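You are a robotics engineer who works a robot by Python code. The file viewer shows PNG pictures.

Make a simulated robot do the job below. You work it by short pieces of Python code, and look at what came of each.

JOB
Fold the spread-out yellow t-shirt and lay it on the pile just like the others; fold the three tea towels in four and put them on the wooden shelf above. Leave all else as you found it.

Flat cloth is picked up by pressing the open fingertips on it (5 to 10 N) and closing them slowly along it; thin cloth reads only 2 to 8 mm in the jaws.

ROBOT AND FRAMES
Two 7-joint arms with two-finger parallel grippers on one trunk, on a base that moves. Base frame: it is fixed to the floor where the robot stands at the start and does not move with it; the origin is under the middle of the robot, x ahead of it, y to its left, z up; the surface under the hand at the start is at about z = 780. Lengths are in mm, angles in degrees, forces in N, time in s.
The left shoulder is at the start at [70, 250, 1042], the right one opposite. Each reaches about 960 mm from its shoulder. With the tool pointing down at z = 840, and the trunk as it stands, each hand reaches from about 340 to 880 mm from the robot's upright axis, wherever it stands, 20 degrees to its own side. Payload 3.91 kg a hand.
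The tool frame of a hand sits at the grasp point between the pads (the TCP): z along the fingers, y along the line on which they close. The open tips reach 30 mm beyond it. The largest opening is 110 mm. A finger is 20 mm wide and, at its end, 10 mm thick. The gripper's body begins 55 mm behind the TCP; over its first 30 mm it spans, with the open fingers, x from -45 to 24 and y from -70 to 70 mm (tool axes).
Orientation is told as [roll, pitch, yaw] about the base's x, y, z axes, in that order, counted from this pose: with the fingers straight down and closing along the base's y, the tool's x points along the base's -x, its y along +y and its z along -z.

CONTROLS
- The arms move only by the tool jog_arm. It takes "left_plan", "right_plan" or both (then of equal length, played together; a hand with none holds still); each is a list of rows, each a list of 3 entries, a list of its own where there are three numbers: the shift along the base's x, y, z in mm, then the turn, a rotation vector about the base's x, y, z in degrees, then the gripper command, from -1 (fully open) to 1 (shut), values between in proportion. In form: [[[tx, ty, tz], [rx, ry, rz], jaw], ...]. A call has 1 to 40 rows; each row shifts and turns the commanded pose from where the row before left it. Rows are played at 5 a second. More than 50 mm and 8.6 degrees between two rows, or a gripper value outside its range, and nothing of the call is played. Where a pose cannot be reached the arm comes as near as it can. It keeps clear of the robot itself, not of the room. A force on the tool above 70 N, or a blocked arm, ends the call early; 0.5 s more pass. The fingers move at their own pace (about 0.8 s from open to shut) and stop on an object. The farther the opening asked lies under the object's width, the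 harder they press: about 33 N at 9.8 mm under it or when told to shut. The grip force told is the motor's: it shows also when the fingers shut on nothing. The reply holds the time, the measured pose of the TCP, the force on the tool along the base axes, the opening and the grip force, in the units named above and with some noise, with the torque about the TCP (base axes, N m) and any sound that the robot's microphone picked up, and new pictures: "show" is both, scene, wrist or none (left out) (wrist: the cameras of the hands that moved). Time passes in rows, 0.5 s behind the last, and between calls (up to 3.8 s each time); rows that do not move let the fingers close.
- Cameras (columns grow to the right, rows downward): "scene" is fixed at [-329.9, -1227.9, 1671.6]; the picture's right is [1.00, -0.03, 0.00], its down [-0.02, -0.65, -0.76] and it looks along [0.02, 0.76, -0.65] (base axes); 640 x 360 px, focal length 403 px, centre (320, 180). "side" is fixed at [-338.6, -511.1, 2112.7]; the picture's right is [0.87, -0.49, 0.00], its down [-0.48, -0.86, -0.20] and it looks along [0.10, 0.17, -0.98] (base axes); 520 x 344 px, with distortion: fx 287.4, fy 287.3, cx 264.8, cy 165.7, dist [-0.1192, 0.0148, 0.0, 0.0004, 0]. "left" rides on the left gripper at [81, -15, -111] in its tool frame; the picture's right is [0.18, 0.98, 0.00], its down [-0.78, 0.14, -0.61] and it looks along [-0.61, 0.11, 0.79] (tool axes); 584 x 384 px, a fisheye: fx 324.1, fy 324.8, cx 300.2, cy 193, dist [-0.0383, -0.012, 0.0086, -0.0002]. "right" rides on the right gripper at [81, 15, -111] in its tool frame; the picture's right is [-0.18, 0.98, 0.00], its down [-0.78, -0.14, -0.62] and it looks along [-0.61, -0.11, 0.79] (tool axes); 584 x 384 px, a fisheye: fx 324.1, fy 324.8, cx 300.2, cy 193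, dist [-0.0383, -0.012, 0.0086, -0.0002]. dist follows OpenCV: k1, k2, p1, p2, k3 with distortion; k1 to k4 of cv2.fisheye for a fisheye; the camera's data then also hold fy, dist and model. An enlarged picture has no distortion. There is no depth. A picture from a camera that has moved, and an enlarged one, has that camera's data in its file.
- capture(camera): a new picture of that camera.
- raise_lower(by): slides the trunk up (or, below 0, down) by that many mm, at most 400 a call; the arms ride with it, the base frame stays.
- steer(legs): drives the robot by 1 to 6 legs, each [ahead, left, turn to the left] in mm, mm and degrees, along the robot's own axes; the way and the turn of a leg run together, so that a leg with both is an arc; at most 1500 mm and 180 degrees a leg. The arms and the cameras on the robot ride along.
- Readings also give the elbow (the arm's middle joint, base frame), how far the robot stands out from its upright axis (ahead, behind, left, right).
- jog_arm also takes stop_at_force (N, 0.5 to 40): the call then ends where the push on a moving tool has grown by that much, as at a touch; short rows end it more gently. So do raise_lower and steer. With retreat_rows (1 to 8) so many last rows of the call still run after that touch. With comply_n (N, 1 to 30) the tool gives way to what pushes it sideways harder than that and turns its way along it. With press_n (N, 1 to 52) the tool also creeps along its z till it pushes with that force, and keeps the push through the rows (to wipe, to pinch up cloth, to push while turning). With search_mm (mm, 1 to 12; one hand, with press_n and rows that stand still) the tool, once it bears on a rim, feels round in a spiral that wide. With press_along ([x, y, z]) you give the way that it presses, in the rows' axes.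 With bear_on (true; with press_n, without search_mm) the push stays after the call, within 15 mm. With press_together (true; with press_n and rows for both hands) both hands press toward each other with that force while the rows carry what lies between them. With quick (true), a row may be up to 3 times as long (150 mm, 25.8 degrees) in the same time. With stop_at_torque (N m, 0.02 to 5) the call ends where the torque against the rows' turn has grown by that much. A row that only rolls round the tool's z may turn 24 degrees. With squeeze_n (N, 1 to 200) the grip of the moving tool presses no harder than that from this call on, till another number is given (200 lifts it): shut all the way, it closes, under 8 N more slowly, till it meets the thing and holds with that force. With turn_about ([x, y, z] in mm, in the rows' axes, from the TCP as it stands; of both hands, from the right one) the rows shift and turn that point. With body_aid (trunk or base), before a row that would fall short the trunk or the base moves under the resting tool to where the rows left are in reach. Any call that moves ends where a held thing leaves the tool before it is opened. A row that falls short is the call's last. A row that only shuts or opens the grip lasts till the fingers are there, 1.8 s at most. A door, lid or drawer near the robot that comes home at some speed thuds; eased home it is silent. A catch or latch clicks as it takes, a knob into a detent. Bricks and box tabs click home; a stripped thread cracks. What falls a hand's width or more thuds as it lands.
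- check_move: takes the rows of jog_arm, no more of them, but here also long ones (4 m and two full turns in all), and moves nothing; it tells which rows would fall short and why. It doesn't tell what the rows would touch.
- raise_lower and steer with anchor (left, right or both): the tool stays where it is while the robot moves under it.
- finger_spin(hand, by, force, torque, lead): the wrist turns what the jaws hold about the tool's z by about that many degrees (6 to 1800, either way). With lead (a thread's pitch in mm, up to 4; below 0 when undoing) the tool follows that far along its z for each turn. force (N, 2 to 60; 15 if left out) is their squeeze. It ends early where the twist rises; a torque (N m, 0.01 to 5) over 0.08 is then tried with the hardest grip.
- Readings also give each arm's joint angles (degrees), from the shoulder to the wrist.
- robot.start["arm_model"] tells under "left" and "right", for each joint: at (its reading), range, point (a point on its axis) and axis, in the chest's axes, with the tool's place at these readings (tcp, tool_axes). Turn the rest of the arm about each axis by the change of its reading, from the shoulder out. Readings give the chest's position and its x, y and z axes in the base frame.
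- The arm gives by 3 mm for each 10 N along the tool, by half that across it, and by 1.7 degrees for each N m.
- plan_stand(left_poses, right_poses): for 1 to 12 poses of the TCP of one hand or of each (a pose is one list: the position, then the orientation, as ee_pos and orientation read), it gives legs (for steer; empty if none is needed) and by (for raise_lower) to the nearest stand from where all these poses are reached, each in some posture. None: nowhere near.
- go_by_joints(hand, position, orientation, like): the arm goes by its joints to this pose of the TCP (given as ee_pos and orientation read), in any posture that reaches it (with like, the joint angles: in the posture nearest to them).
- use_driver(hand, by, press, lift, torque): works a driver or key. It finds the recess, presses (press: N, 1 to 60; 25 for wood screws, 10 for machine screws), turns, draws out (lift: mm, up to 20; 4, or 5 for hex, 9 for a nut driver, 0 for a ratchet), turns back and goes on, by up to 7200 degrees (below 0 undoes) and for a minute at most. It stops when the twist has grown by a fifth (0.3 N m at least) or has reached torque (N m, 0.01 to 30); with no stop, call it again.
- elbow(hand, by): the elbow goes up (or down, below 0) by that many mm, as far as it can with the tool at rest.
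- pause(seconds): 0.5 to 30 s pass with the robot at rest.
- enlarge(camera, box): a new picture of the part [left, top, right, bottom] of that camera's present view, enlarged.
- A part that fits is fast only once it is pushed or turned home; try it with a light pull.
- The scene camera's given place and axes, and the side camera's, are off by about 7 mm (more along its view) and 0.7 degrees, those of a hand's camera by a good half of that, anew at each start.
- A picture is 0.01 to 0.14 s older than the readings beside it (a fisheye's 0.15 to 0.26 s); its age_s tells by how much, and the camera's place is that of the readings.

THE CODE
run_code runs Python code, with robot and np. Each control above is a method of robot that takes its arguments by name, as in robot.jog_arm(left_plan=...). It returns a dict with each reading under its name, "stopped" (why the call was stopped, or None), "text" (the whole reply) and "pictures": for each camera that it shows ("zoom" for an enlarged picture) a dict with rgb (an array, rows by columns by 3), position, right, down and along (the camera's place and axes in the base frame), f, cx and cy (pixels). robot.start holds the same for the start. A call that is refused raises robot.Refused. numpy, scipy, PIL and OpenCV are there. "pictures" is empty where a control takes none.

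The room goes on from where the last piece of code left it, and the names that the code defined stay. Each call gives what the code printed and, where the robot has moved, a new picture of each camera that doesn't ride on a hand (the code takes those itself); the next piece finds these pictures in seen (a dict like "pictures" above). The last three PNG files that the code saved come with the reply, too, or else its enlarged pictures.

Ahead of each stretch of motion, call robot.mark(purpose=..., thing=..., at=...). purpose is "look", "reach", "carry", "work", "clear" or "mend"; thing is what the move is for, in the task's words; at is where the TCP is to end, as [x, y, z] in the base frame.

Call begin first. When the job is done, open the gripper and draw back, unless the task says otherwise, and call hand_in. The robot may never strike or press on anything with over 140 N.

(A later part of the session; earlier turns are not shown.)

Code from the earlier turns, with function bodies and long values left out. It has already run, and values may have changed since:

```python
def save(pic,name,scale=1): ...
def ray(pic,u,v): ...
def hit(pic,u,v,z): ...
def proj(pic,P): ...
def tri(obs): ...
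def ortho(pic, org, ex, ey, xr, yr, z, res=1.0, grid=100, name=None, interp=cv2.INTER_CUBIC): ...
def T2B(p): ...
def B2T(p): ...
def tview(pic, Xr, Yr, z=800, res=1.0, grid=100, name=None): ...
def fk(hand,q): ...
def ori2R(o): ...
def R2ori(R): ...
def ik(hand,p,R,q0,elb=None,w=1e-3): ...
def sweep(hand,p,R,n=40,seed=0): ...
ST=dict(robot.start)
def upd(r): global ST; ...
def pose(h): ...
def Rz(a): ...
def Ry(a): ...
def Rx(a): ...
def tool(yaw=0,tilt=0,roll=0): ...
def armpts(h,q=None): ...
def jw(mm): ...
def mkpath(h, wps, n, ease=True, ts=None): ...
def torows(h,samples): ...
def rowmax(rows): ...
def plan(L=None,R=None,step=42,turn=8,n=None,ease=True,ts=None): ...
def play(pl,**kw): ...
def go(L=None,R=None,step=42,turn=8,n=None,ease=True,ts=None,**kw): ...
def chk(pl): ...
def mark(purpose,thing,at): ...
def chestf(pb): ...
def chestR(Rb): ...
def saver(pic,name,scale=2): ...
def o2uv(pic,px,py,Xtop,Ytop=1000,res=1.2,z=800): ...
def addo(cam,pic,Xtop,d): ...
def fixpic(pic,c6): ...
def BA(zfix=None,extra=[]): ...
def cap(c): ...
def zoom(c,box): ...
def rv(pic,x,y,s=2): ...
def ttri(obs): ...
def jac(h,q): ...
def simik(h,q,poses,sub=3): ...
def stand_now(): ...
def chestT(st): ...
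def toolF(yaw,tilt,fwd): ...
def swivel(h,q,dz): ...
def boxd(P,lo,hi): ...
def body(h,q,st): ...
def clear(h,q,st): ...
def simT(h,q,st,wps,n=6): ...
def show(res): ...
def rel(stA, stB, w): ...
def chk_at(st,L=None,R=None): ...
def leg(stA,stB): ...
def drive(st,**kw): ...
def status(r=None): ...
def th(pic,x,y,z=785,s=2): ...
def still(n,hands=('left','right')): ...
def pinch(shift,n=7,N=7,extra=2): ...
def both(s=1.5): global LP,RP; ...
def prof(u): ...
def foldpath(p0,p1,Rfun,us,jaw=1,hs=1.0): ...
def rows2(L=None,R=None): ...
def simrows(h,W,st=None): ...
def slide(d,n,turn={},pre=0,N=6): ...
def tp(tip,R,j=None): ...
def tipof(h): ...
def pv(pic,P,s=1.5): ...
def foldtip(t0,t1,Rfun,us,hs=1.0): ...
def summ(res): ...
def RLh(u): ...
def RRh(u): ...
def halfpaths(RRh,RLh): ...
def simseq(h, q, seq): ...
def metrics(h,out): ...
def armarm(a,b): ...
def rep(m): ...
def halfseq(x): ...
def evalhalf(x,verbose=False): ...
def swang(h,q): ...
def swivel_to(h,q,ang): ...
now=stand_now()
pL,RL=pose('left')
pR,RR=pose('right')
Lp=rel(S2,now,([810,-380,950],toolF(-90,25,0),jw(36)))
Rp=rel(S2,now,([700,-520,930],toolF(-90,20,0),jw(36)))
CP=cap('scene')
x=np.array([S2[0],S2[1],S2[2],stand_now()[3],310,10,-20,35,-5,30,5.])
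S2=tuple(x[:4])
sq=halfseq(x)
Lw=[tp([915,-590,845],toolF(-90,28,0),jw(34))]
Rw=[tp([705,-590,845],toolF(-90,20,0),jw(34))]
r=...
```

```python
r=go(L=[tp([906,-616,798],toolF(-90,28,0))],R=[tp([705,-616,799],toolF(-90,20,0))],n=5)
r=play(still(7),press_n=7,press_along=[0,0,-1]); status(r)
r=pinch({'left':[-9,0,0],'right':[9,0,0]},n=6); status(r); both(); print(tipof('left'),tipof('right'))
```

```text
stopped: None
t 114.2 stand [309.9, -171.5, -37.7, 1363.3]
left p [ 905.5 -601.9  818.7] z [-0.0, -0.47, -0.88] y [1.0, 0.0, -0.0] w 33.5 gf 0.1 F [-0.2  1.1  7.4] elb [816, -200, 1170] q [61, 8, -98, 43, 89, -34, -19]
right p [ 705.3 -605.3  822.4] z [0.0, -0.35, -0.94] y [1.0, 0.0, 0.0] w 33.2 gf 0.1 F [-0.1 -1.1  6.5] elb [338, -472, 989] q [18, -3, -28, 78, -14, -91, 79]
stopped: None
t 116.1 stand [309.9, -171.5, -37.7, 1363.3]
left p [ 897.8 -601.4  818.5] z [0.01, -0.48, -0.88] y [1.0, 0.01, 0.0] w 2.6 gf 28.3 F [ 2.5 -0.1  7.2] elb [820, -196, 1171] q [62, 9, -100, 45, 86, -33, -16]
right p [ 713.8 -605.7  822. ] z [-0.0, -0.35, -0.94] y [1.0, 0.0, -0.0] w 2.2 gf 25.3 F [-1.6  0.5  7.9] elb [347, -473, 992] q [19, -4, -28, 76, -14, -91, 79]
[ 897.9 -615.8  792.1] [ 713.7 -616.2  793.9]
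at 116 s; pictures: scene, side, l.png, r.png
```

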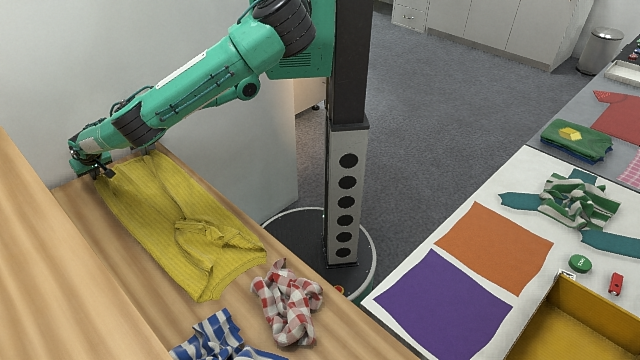

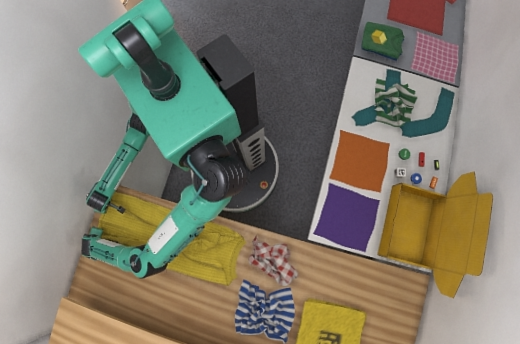

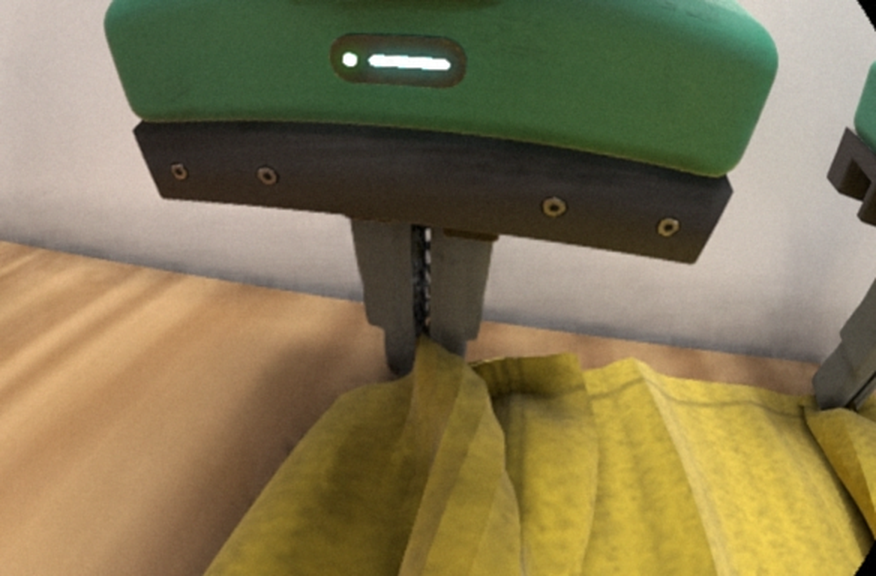

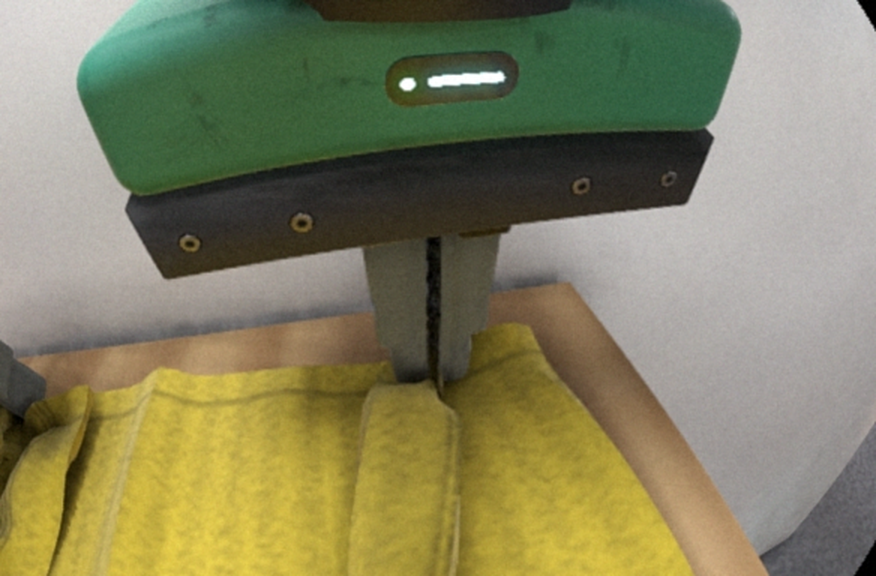

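```python
mark('work','yellow t-shirt',[712,50,835])
r=go(L=[tp([898,-555,860],toolF(-90,27,0))],R=[tp([712,-555,860],toolF(-90,17,8))],n=5); status(r); both()
z=zoom('scene',[50,110,200,230]); save(z,'c.png',1.6)
```

```text
stopped: None
t 117.7 stand [309.9, -171.5, -37.7, 1363.9]
left p [ 897.1 -540.7  884. ] z [-0.0, -0.45, -0.89] y [1.0, -0.01, -0.0] w 2.6 gf 28.2 F [ 0.4 -0.2 -0.2] elb [878, -123, 1225] q [69, 22, -104, 70, 78, -37, 0]
right p [ 708.9 -546.7  885.6] z [0.13, -0.29, -0.95] y [0.99, -0.0, 0.14] w 2.2 gf 25.1 F [ 0.3 -0.6  0.1] elb [324, -436, 981] q [13, -6, -29, 93, -14, -96, 80]
at 118 s; pictures: scene, side, l.png, r.png, c.png
```

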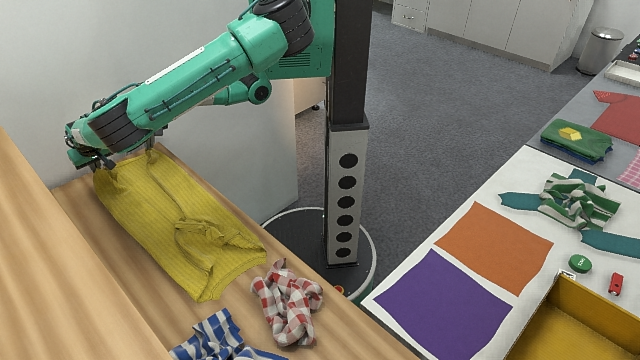

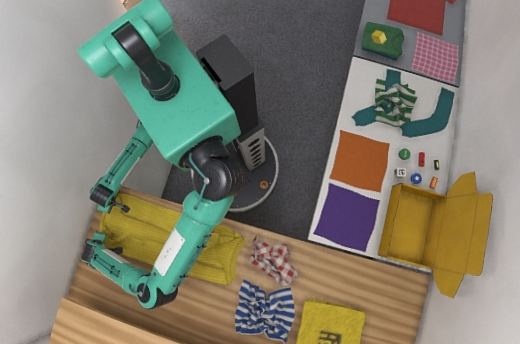

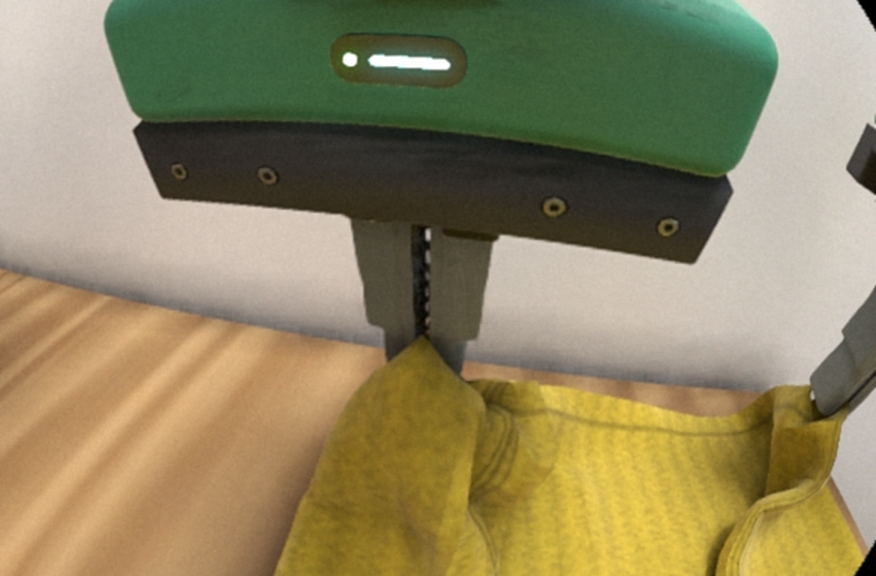

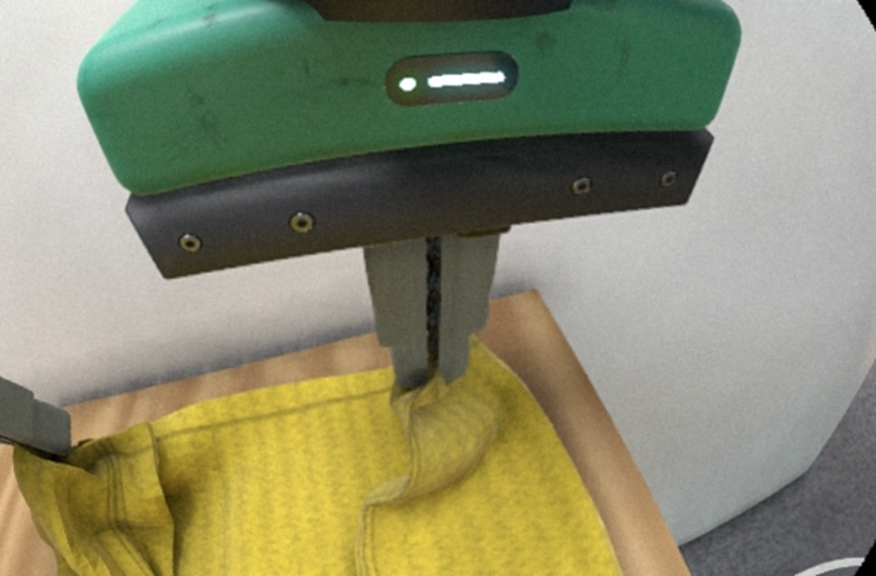

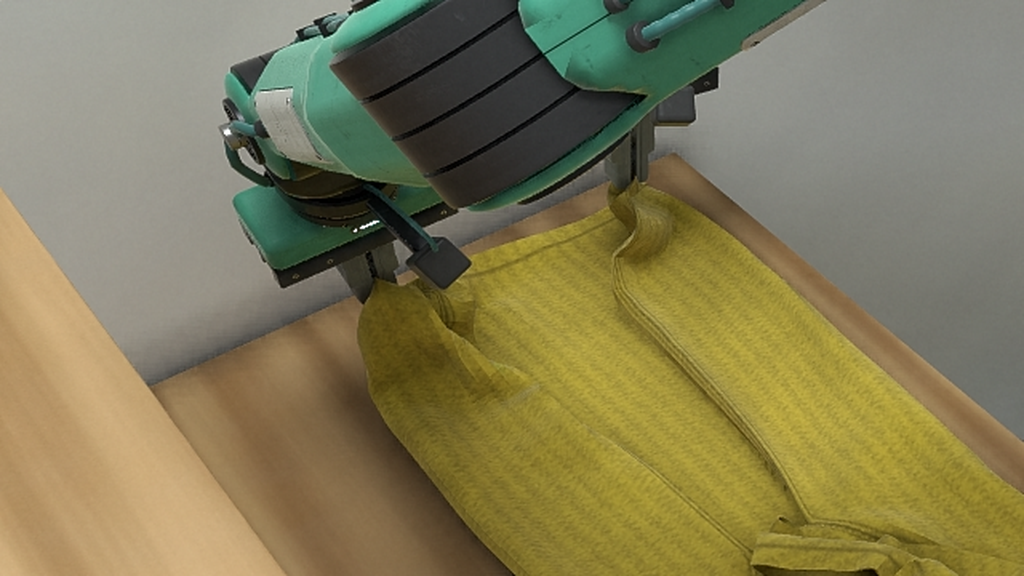

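```python
mark('mend','yellow t-shirt',[708,-605,820])
Rr=toolF(-90,20,0)
r=go(L=[tp([900,-612,801],toolF(-90,28,0))],R=[tp([735,-600,835],toolF(-90,20,0)),tp([752,-612,802],Rr)],n=6)
r=go(R=[tp([752,-612,802],Rr,jw(30))],n=2)
r=go(R=[tp([748,-610,828],Rr,jw(46)),tp([712,-612,826],Rr,jw(46)),tp([708,-615,806],Rr,jw(46))],n=7); status(r); both()
```

```text
stopped: None
t 122.9 stand [309.9, -171.5, -37.7, 1363.3]
left p [ 899.5 -598.1  827. ] z [-0.0, -0.46, -0.89] y [1.0, 0.0, -0.0] w 2.6 gf 28.1 F [ 0.6 -0.2  0.2] elb [826, -190, 1176] q [62, 10, -99, 48, 85, -34, -14]
right p [ 708.3 -603.4  834.8] z [-0.0, -0.34, -0.94] y [1.0, -0.0, -0.0] w 46.3 gf 0.0 F [ 0.1 -0.4  0.8] elb [343, -467, 989] q [18, -4, -27, 80, -15, -93, 78]
at 123 s; pictures: scene, side, l.png, r.png
```

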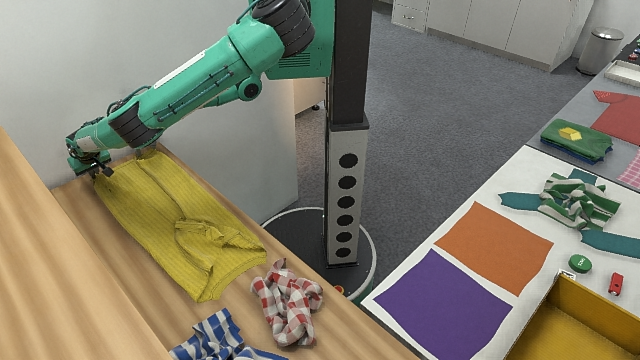

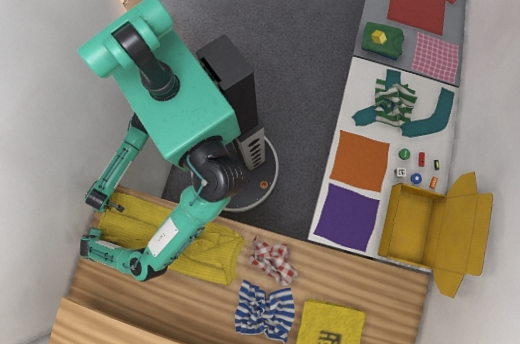

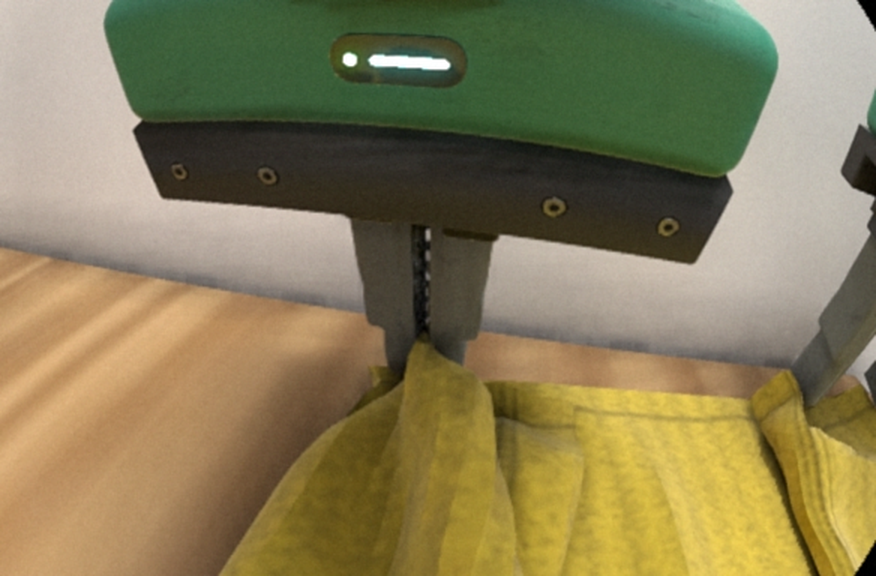

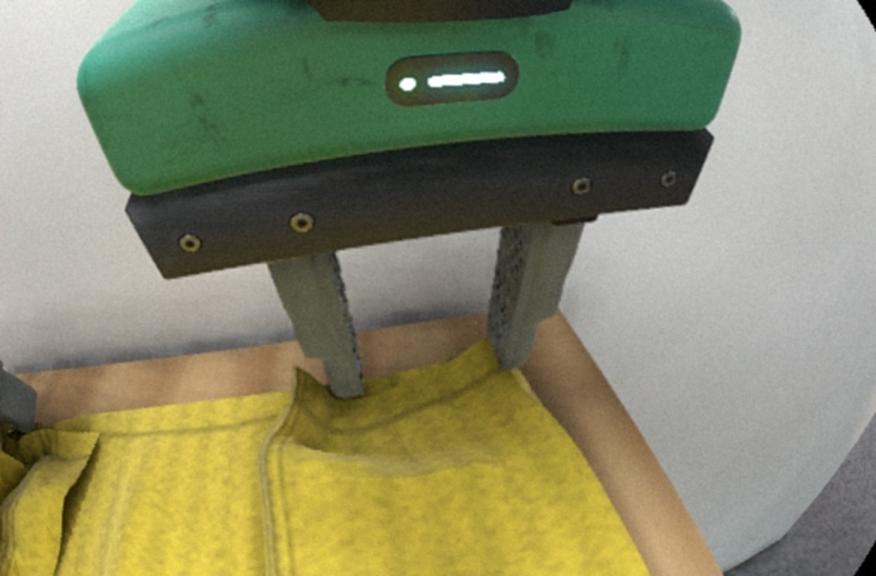

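```python
print([th(RP,x,y,z,1.5) for x,y,z in[(530,385,792),(420,372,792),(490,340,795),(640,560,790),(200,402,786)]])
T0=B2T(ST['right_ft_torque']); F0=B2T(ST['right_force'])
r=go(R=[tp([711,-610,797],Rr,jw(46))],n=2)
r=play(still(7,['right']),press_n=9,press_along=[0,0,-1]); status(r)
print('torque',np.round(B2T(ST['right_ft_torque'])-T0,3).tolist(),tipof('right'))
RP=cap('right'); saver(RP,'r.png',1.5)
```

```text
[array([ 672.9, -605.5,  792. ]), array([ 710.1, -622.4,  792. ]), array([ 681. , -630.7,  795. ]), array([ 663.7, -529.5,  790. ]), array([ 800.6, -627.9,  786. ])]
stopped: None
t 125.5 stand [309.9, -171.5, -37.7, 1362.8]
left p [ 899.  -597.8  827.1] z [-0.0, -0.47, -0.88] y [1.0, 0.0, -0.0] w 2.6 gf 28.3 F [ 0.6 -0.1  0.3] elb [825, -191, 1176] q [62, 10, -99, 48, 85, -34, -14]
right p [ 711.3 -600.1  820.4] z [0.01, -0.34, -0.94] y [1.0, -0.0, 0.01] w 46.3 gf 0.1 F [-0.8 -0.4  8.8] elb [343, -468, 989] q [18, -4, -28, 77, -14, -91, 79]
torque [0.001, -0.057, 0.0] [ 711.4 -610.3  792.2]
at 126 s; pictures: scene, side, r.png
```

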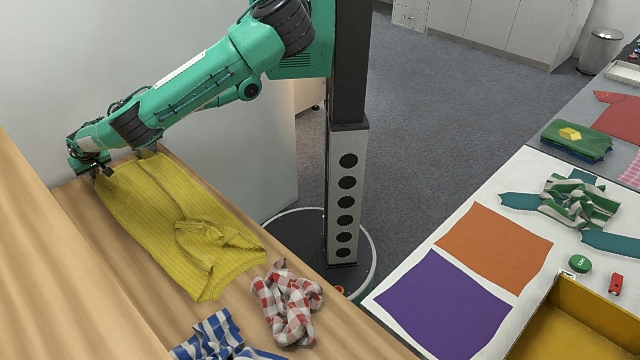

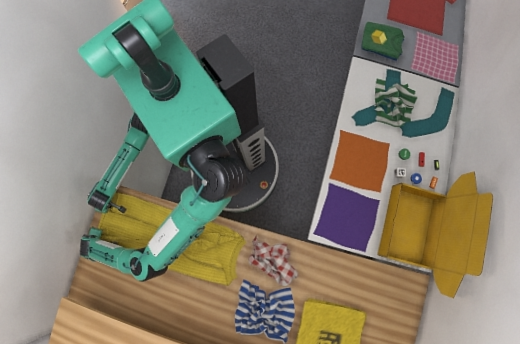

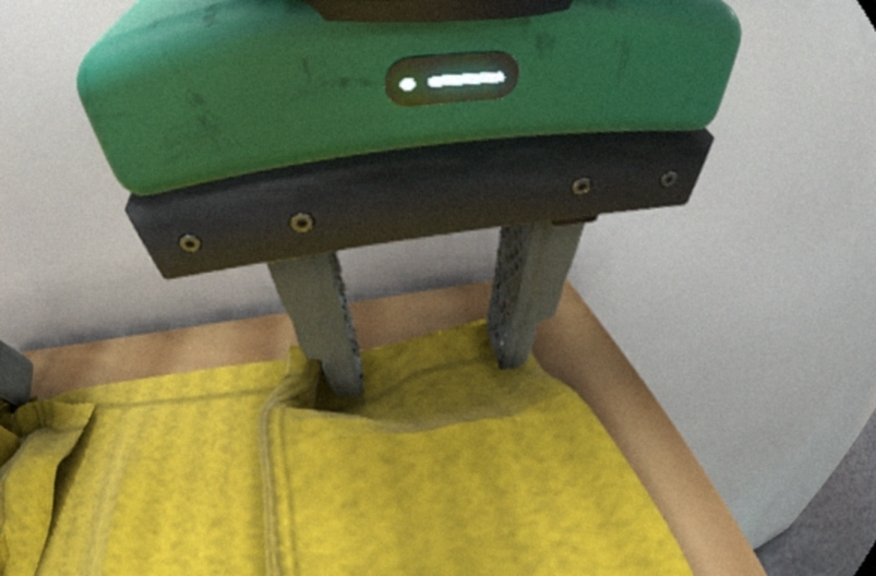

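```python
r=pinch({'right':[14,0,0]},n=8,N=9); status(r)
mark('work','yellow t-shirt',[712,50,835])
r=go(L=[tp([912,-530,885],toolF(-90,27,0))],R=[tp([716,-525,885],toolF(-90,16,12))],n=6); status(r); both()
z=zoom('scene',[50,110,200,230]); save(z,'c.png',1.6)
```

```text
stopped: None
t 127.7 stand [309.9, -171.5, -37.7, 1362.7]
left p [ 899.1 -597.9  827.2] z [-0.0, -0.47, -0.88] y [1.0, 0.0, -0.0] w 2.6 gf 28.1 F [ 0.6 -0.1  0.2] elb [825, -191, 1176] q [62, 10, -99, 48, 85, -34, -14]
right p [ 725.3 -599.9  820.5] z [-0.0, -0.34, -0.94] y [1.0, -0.0, -0.0] w 3.7 gf 30.1 F [-1.2 -0.4  6.9] elb [358, -468, 995] q [20, -5, -28, 74, -15, -90, 80]
stopped: None
t 129.7 stand [309.9, -171.5, -37.7, 1362.8]
left p [ 912.8 -516.2  911.9] z [0.0, -0.46, -0.89] y [1.0, 0.0, 0.0] w 2.6 gf 28.6 F [ 0.7 -0.3 -0.4] elb [891, -93, 1241] q [71, 28, -103, 76, 77, -38, 1]
right p [ 709.7 -516.9  910.4] z [0.2, -0.27, -0.94] y [0.98, -0.0, 0.21] w 3.7 gf 30.2 F [ 0.5 -0.2  0.2] elb [318, -416, 978] q [10, -7, -30, 98, -16, -97, 81]
at 130 s; pictures: scene, side, l.png, r.png, c.png
```

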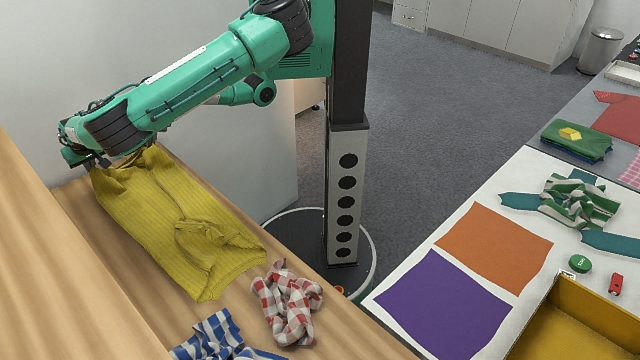

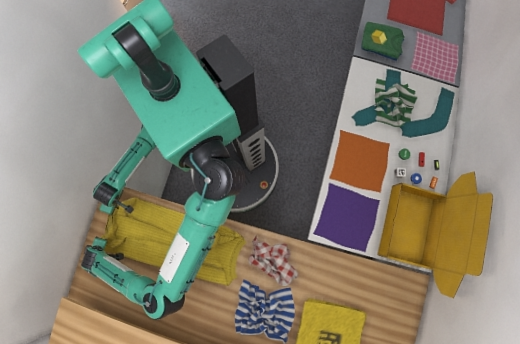

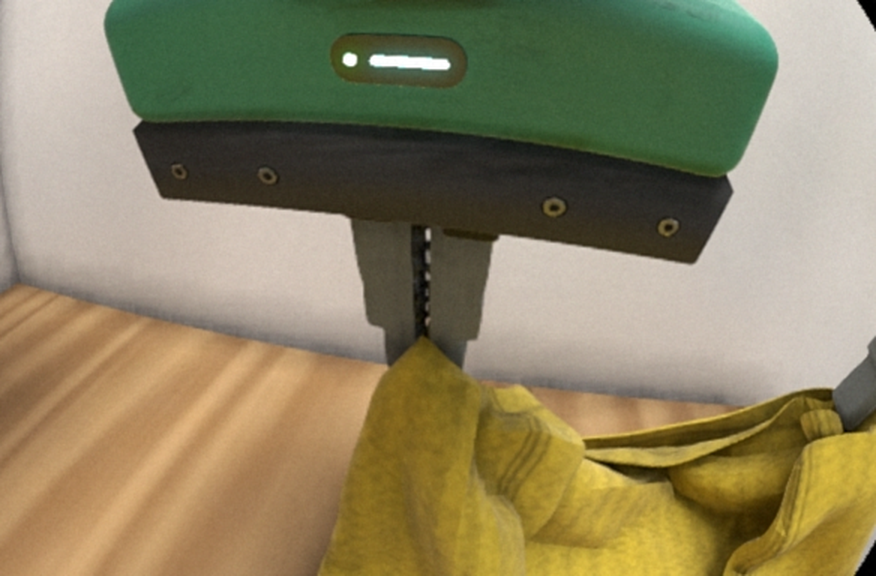

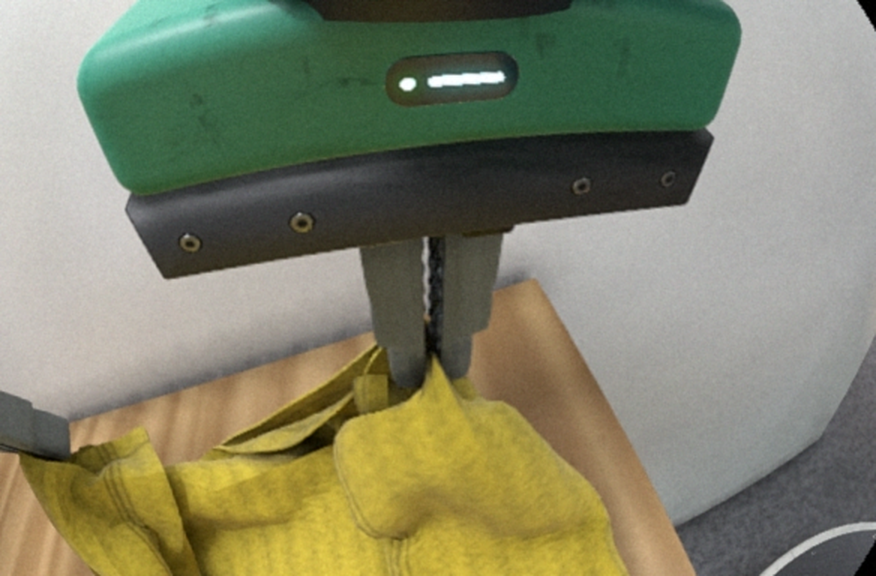

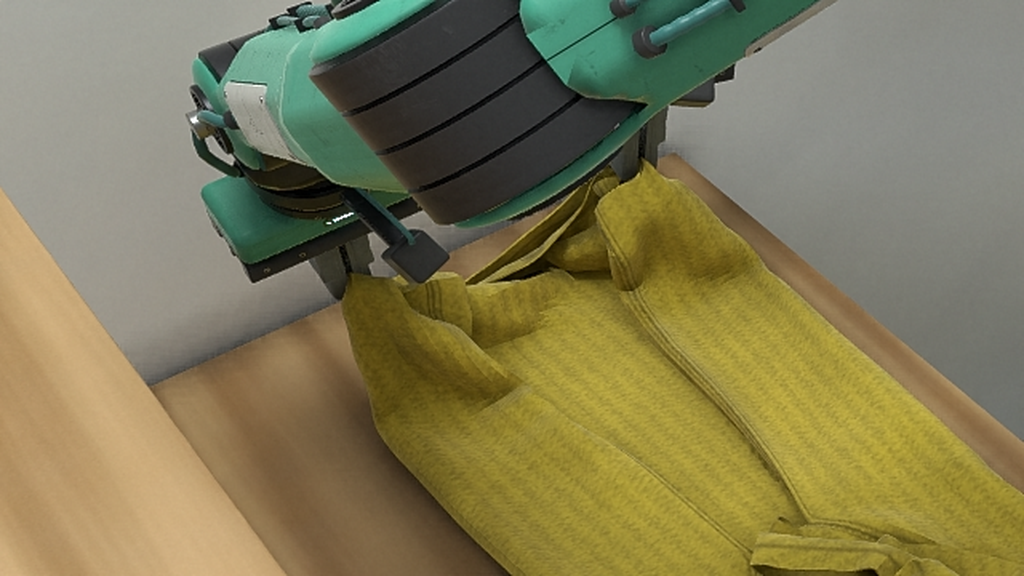

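```python
Lw=[tp([926,-430,990],toolF(-90,26,0)),tp([926,-290,1082],toolF(-90,25,0))]
Rw=[tp([702,-430,985],toolF(-90,10,26)),tp([698,-290,1078],toolF(-90,5,35))]
simrows('left',Lw); simrows('right',Rw); pl=plan(L=Lw,R=Rw,step=30); print(chk(pl))
r=play(pl); status(r); both(); print(swang('right',ST['right_joint angles']))
z=zoom('scene',[50,80,300,310]); save(z,'c.png',1.6)
```

```text
left minclear {} maxerr 0.0 qend [88, 67, -101, 115, 87, -54, -6] maxJ6 54
right minclear {} maxerr 0.0 qend [1, -19, -55, 124, -25, -104, 93] maxJ6 104
every row is in reach
stopped: None
t 134.5 stand [309.9, -171.5, -37.7, 1363.1]
left p [ 925.8 -278.2 1108.7] z [-0.0, -0.42, -0.91] y [1.0, -0.0, -0.0] w 2.6 gf 28.1 F [ 0.3 -0.1 -0.7] elb [878, 162, 1357] q [89, 67, -102, 114, 87, -54, -5]
right p [ 680.2 -288.1 1101.9] z [0.57, -0.09, -0.82] y [0.82, -0.0, 0.57] w 3.6 gf 30.1 F [ 0.2  0.4 -0.8] elb [368, -440, 996] q [20, -8, -64, 124, -7, -111, 116]
15.168635737541534
at 135 s; pictures: scene, side, l.png, r.png, c.png
```

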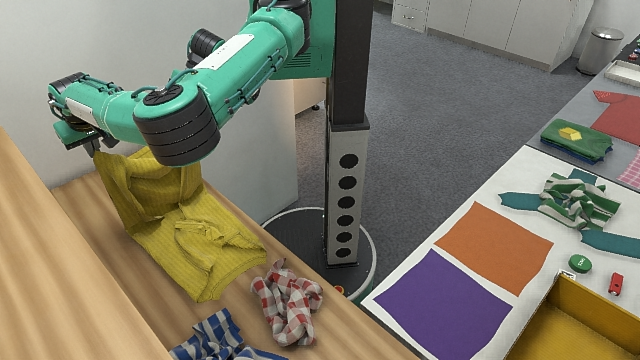

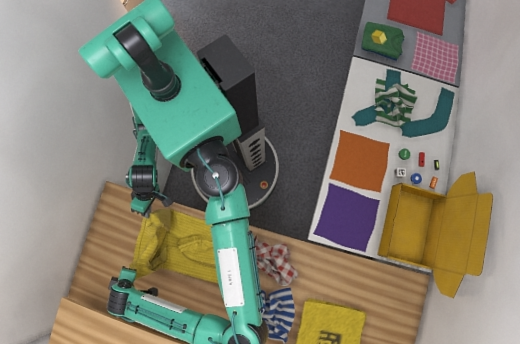

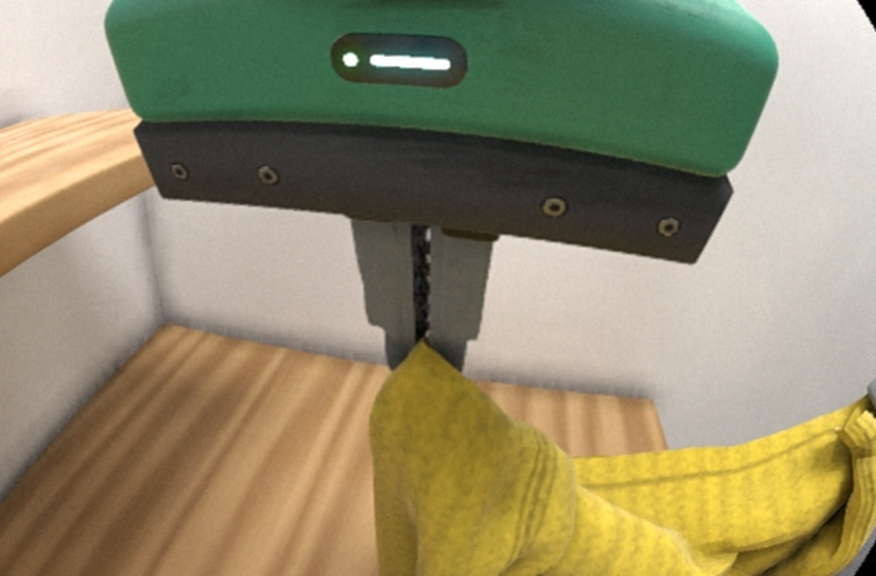

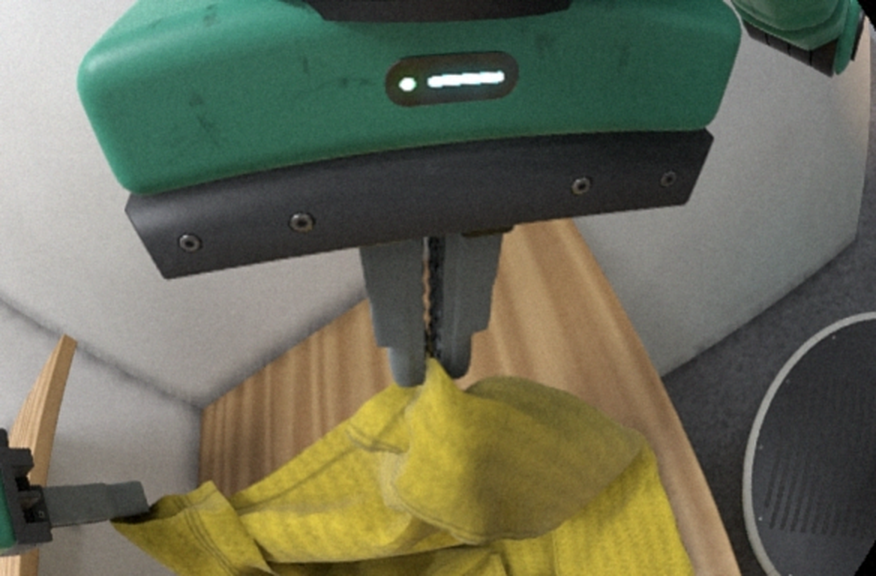

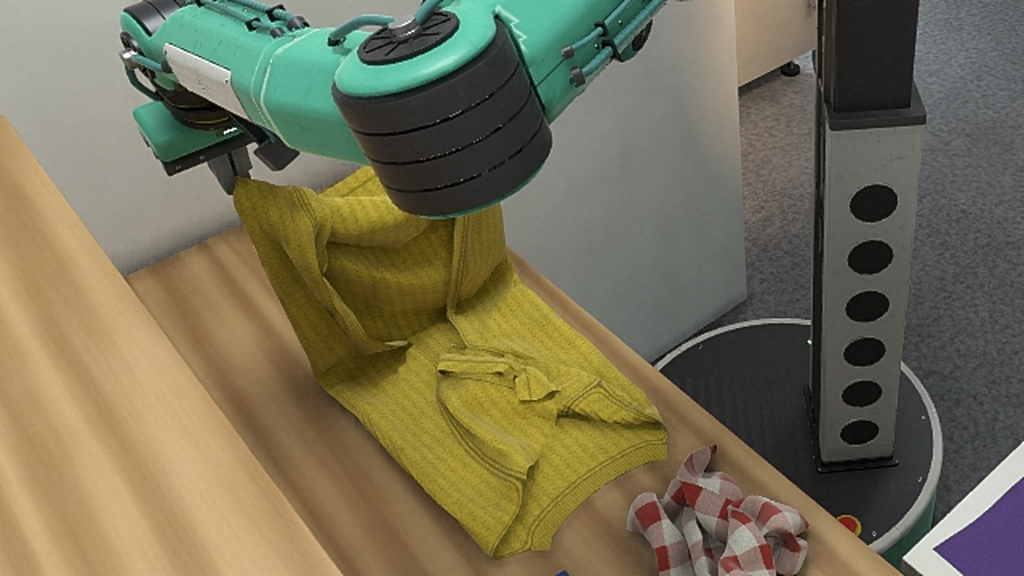

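```python
now=stand_now(); S3=(305,0,-16,now[3])
L2w=[tp([924,-150,1000],toolF(-90,28,0)),tp([920,-40,900],toolF(-90,30,0)),tp([914,58,815],toolF(-90,32,0))]
R2w=[tp([696,-150,1000],toolF(-90,10,28)),tp([695,-40,900],toolF(-90,15,15)),tp([694,52,815],toolF(-90,20,0))]
M={}
for h,W in(('left',L2w),('right',R2w)):
    o=simseq(h,ST[h+'_joint angles'],[(now,)+pose(h),(S3,)+pose(h)]+[(S3,w[0],w[1]) for w in W]); M[h]=metrics(h,o); print(h,rep(M[h]),[np.round(k[0]).astype(int).tolist() for k in o if k[3]])
print(armarm(M['left'],M['right']))
print(chk_at(S3,L=[pose('left')]+L2w,R=[pose('right')]+R2w))
```

```text
left {'err': np.float64(0.1), 'cl': {}, 'jm': [81, 33, 44, 35, 65, 57, 120]} [[86, 10, -97, 73, 94, -58, -13], [80, 30, -100, 90, 88, -47, -16], [70, 41, -103, 91, 88, -37, -29], [59, 49, -101, 85, 99, -31, -52]]
right {'err': np.float64(14.6), 'cl': {'chest': -23}, 'jm': [72, 4, 85, 4, 142, 3, 37]} [[10, 17, -24, 140, 9, -108, 108], [8, 5, -49, 129, -15, -112, 118], [6, -8, -55, 104, -22, -111, 123], [15, -19, -62, 72, -9, -110, 135]]
74.0412349267946
every row is in reach
at 135 s; pictures: scene, side
```

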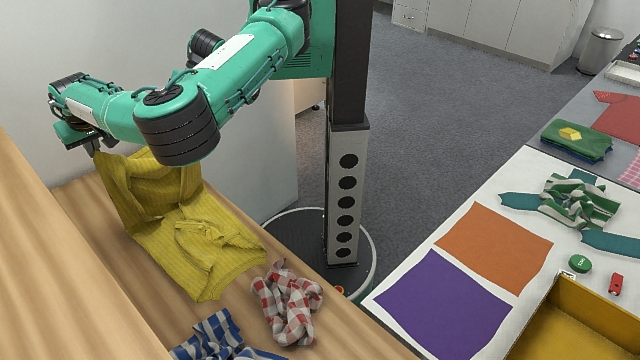

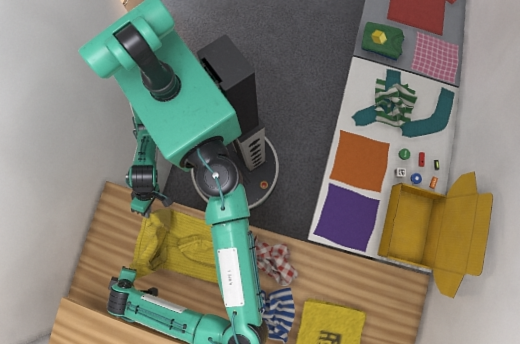

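```python
S3=(290,0,-17,stand_now()[3])
r=drive(S3,anchor='both'); status(r); print(swang('right',ST['right_joint angles']))
for h,W in(('left',L2w),('right',R2w)): simrows(h,W)
print(chk(plan(L=L2w,R=R2w,step=28)))
```

```text
stopped: None
t 139.1 stand [292.2, 0.9, -16.9, 1362.6]
left p [ 926.2 -277.2 1108.6] z [-0.0, -0.42, -0.91] y [1.0, -0.0, 0.0] w 2.6 gf 28.4 F [ 0.6  0.2 -0.4] elb [825, 159, 1335] q [86, 11, -96, 71, 95, -58, -14]
right p [ 680.3 -287.7 1101.4] z [0.58, -0.08, -0.81] y [0.82, 0.01, 0.58] w 3.6 gf 30.0 F [ 0.5  0.2 -0.7] elb [342, -407, 997] q [13, 20, -26, 140, 11, -108, 112]
24.81311476388111
left minclear {} maxerr 0.0 qend [58, 49, -99, 83, 101, -32, -54] maxJ6 47
right minclear {} maxerr 0.4 qend [18, -19, -65, 69, -5, -109, 137] maxJ6 111
every row is in reach
at 140 s; pictures: scene, side
```

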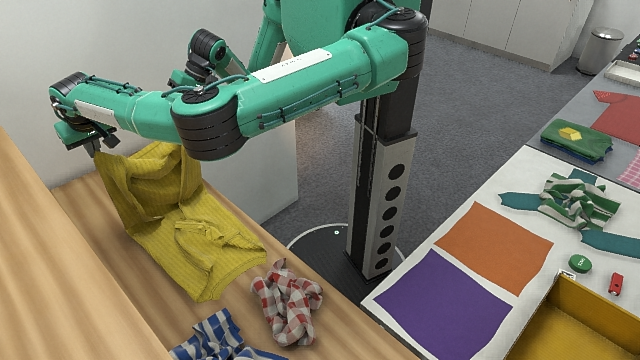

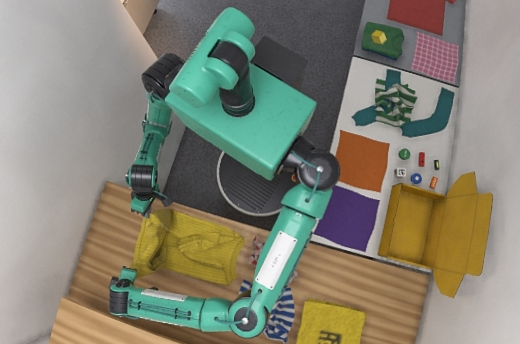

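```python
L2w=[tp([924,-150,1000],toolF(-90,25,0)),tp([920,-45,900],toolF(-90,25,0)),tp([915,42,816],toolF(-90,25,0))]
R2w=[tp([696,-150,1000],toolF(-90,8,28)),tp([696,-45,900],toolF(-90,12,15)),tp([695,42,818],toolF(-90,15,0))]
pl=plan(L=L2w,R=R2w,step=28); print(chk(pl)); r=play(pl); status(r); both()
SP=cap('side'); tview(SP,(600,1000),(-450,200),z=795,res=0.6,grid=50,name='c.png')
```

```text
every row is in reach
stopped: None
t 145.4 stand [292.1, 0.8, -16.9, 1363.0]
left p [914.6  56.  843. ] z [-0.0, -0.42, -0.91] y [1.0, -0.0, -0.0] w 2.6 gf 28.5 F [ 0.9 -0.3  0.2] elb [762, 402, 1228] q [64, 45, -104, 84, 91, -35, -39]
right p [695.7  52.9 846.8] z [0.0, -0.26, -0.97] y [1.0, -0.0, 0.0] w 3.6 gf 30.0 F [ 0.4 -0.8  0.4] elb [513, -223, 1037] q [32, -11, -80, 75, 22, -105, 152]
at 146 s; pictures: scene, side, l.png, r.png, c.png
```

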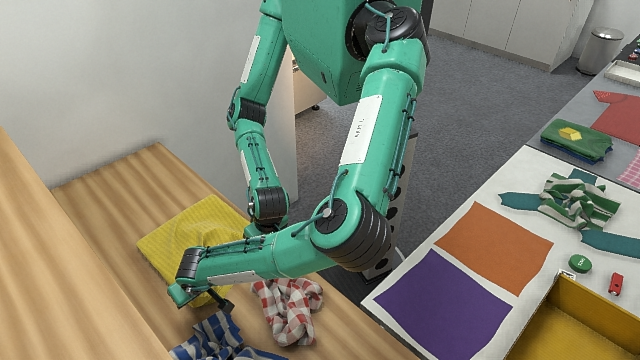

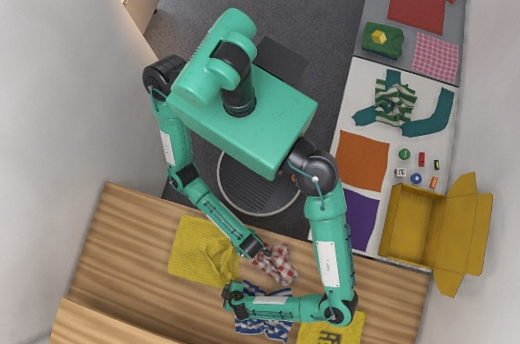

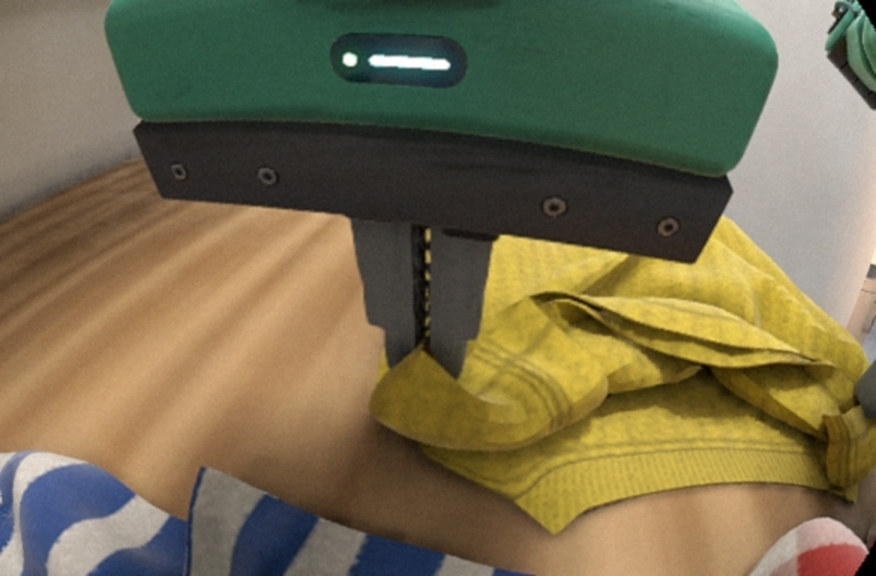

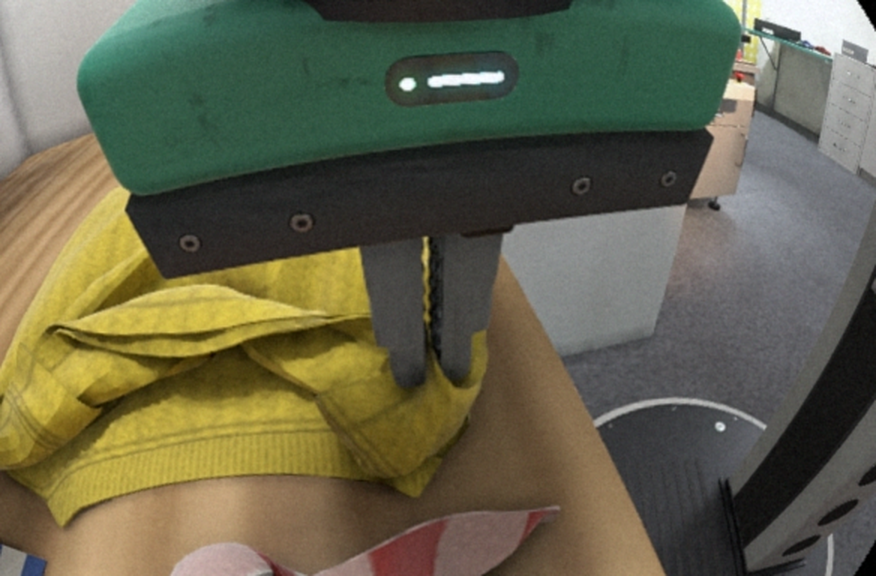

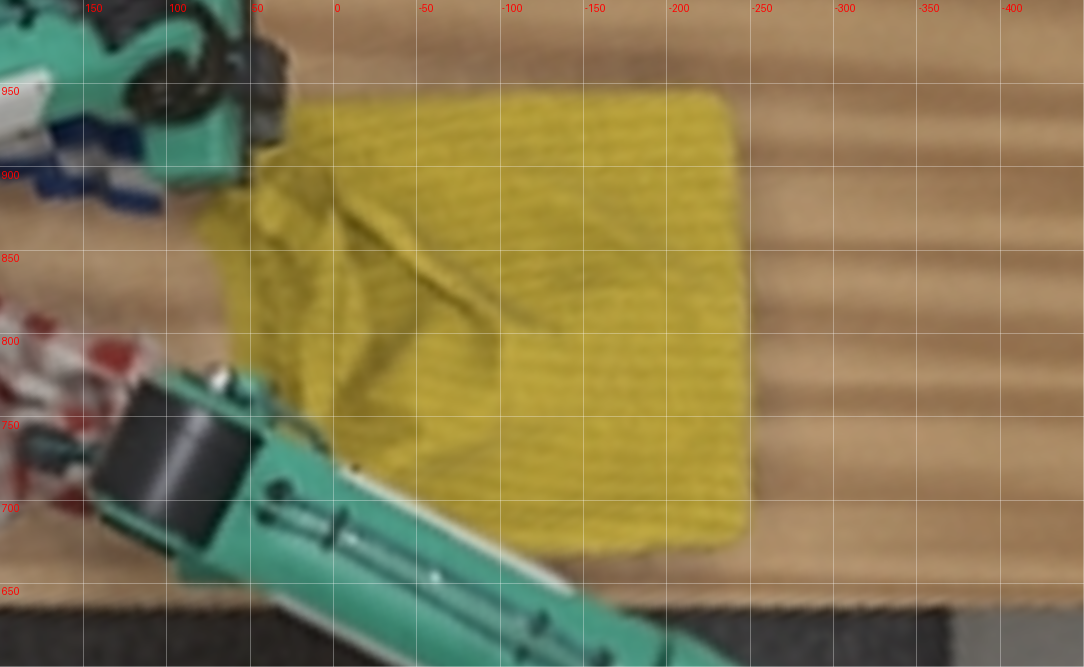

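```python
mark('clear','yellow t-shirt',[870,-15,900])
pL,RL=pose('left'); pR,RR=pose('right')
r=go(L=[(pL,RL,jw(32))],R=[(pR,RR,jw(32))],n=2)
Lw=[(pL+[0,8,50],RL,jw(32)),tp([872,-10,880],tool(-80,10),jw(90))]
Rw=[(pR+[0,0,50],RR,jw(32)),tp([740,-200,880],tool(-75,10),jw(90))]
simrows('left',Lw); simrows('right',Rw)
r=go(L=Lw,R=Rw,ts=[.3,1]); status(r); both()
SP=cap('side'); tview(SP,(600,1000),(-450,200),z=795,res=0.6,grid=50,name='c.png')
```

```text
left minclear {} maxerr 0.1 qend [75, 38, -110, 97, 72, -53, 2] maxJ6 52
right minclear {} maxerr 0.0 qend [40, 20, -70, 100, 36, -102, 126] maxJ6 111
stopped: None
t 150.5 stand [292.1, 0.8, -16.9, 1362.5]
left p [871.4  -4.6 909.5] z [0.03, -0.18, -0.98] y [0.98, 0.17, -0.0] w 89.0 gf 0.1 F [ 0.3  0.3 -0.1] elb [796, 355, 1266] q [74, 38, -108, 97, 72, -53, 2]
right p [ 739.  -195.5  909.7] z [0.04, -0.17, -0.98] y [0.97, 0.26, -0.0] w 88.5 gf 0.1 F [ 0.2 -0.5  0.3] elb [487, -444, 1074] q [40, 20, -70, 100, 36, -102, 125]
at 150 s; pictures: scene, side, l.png, r.png, c.png
```

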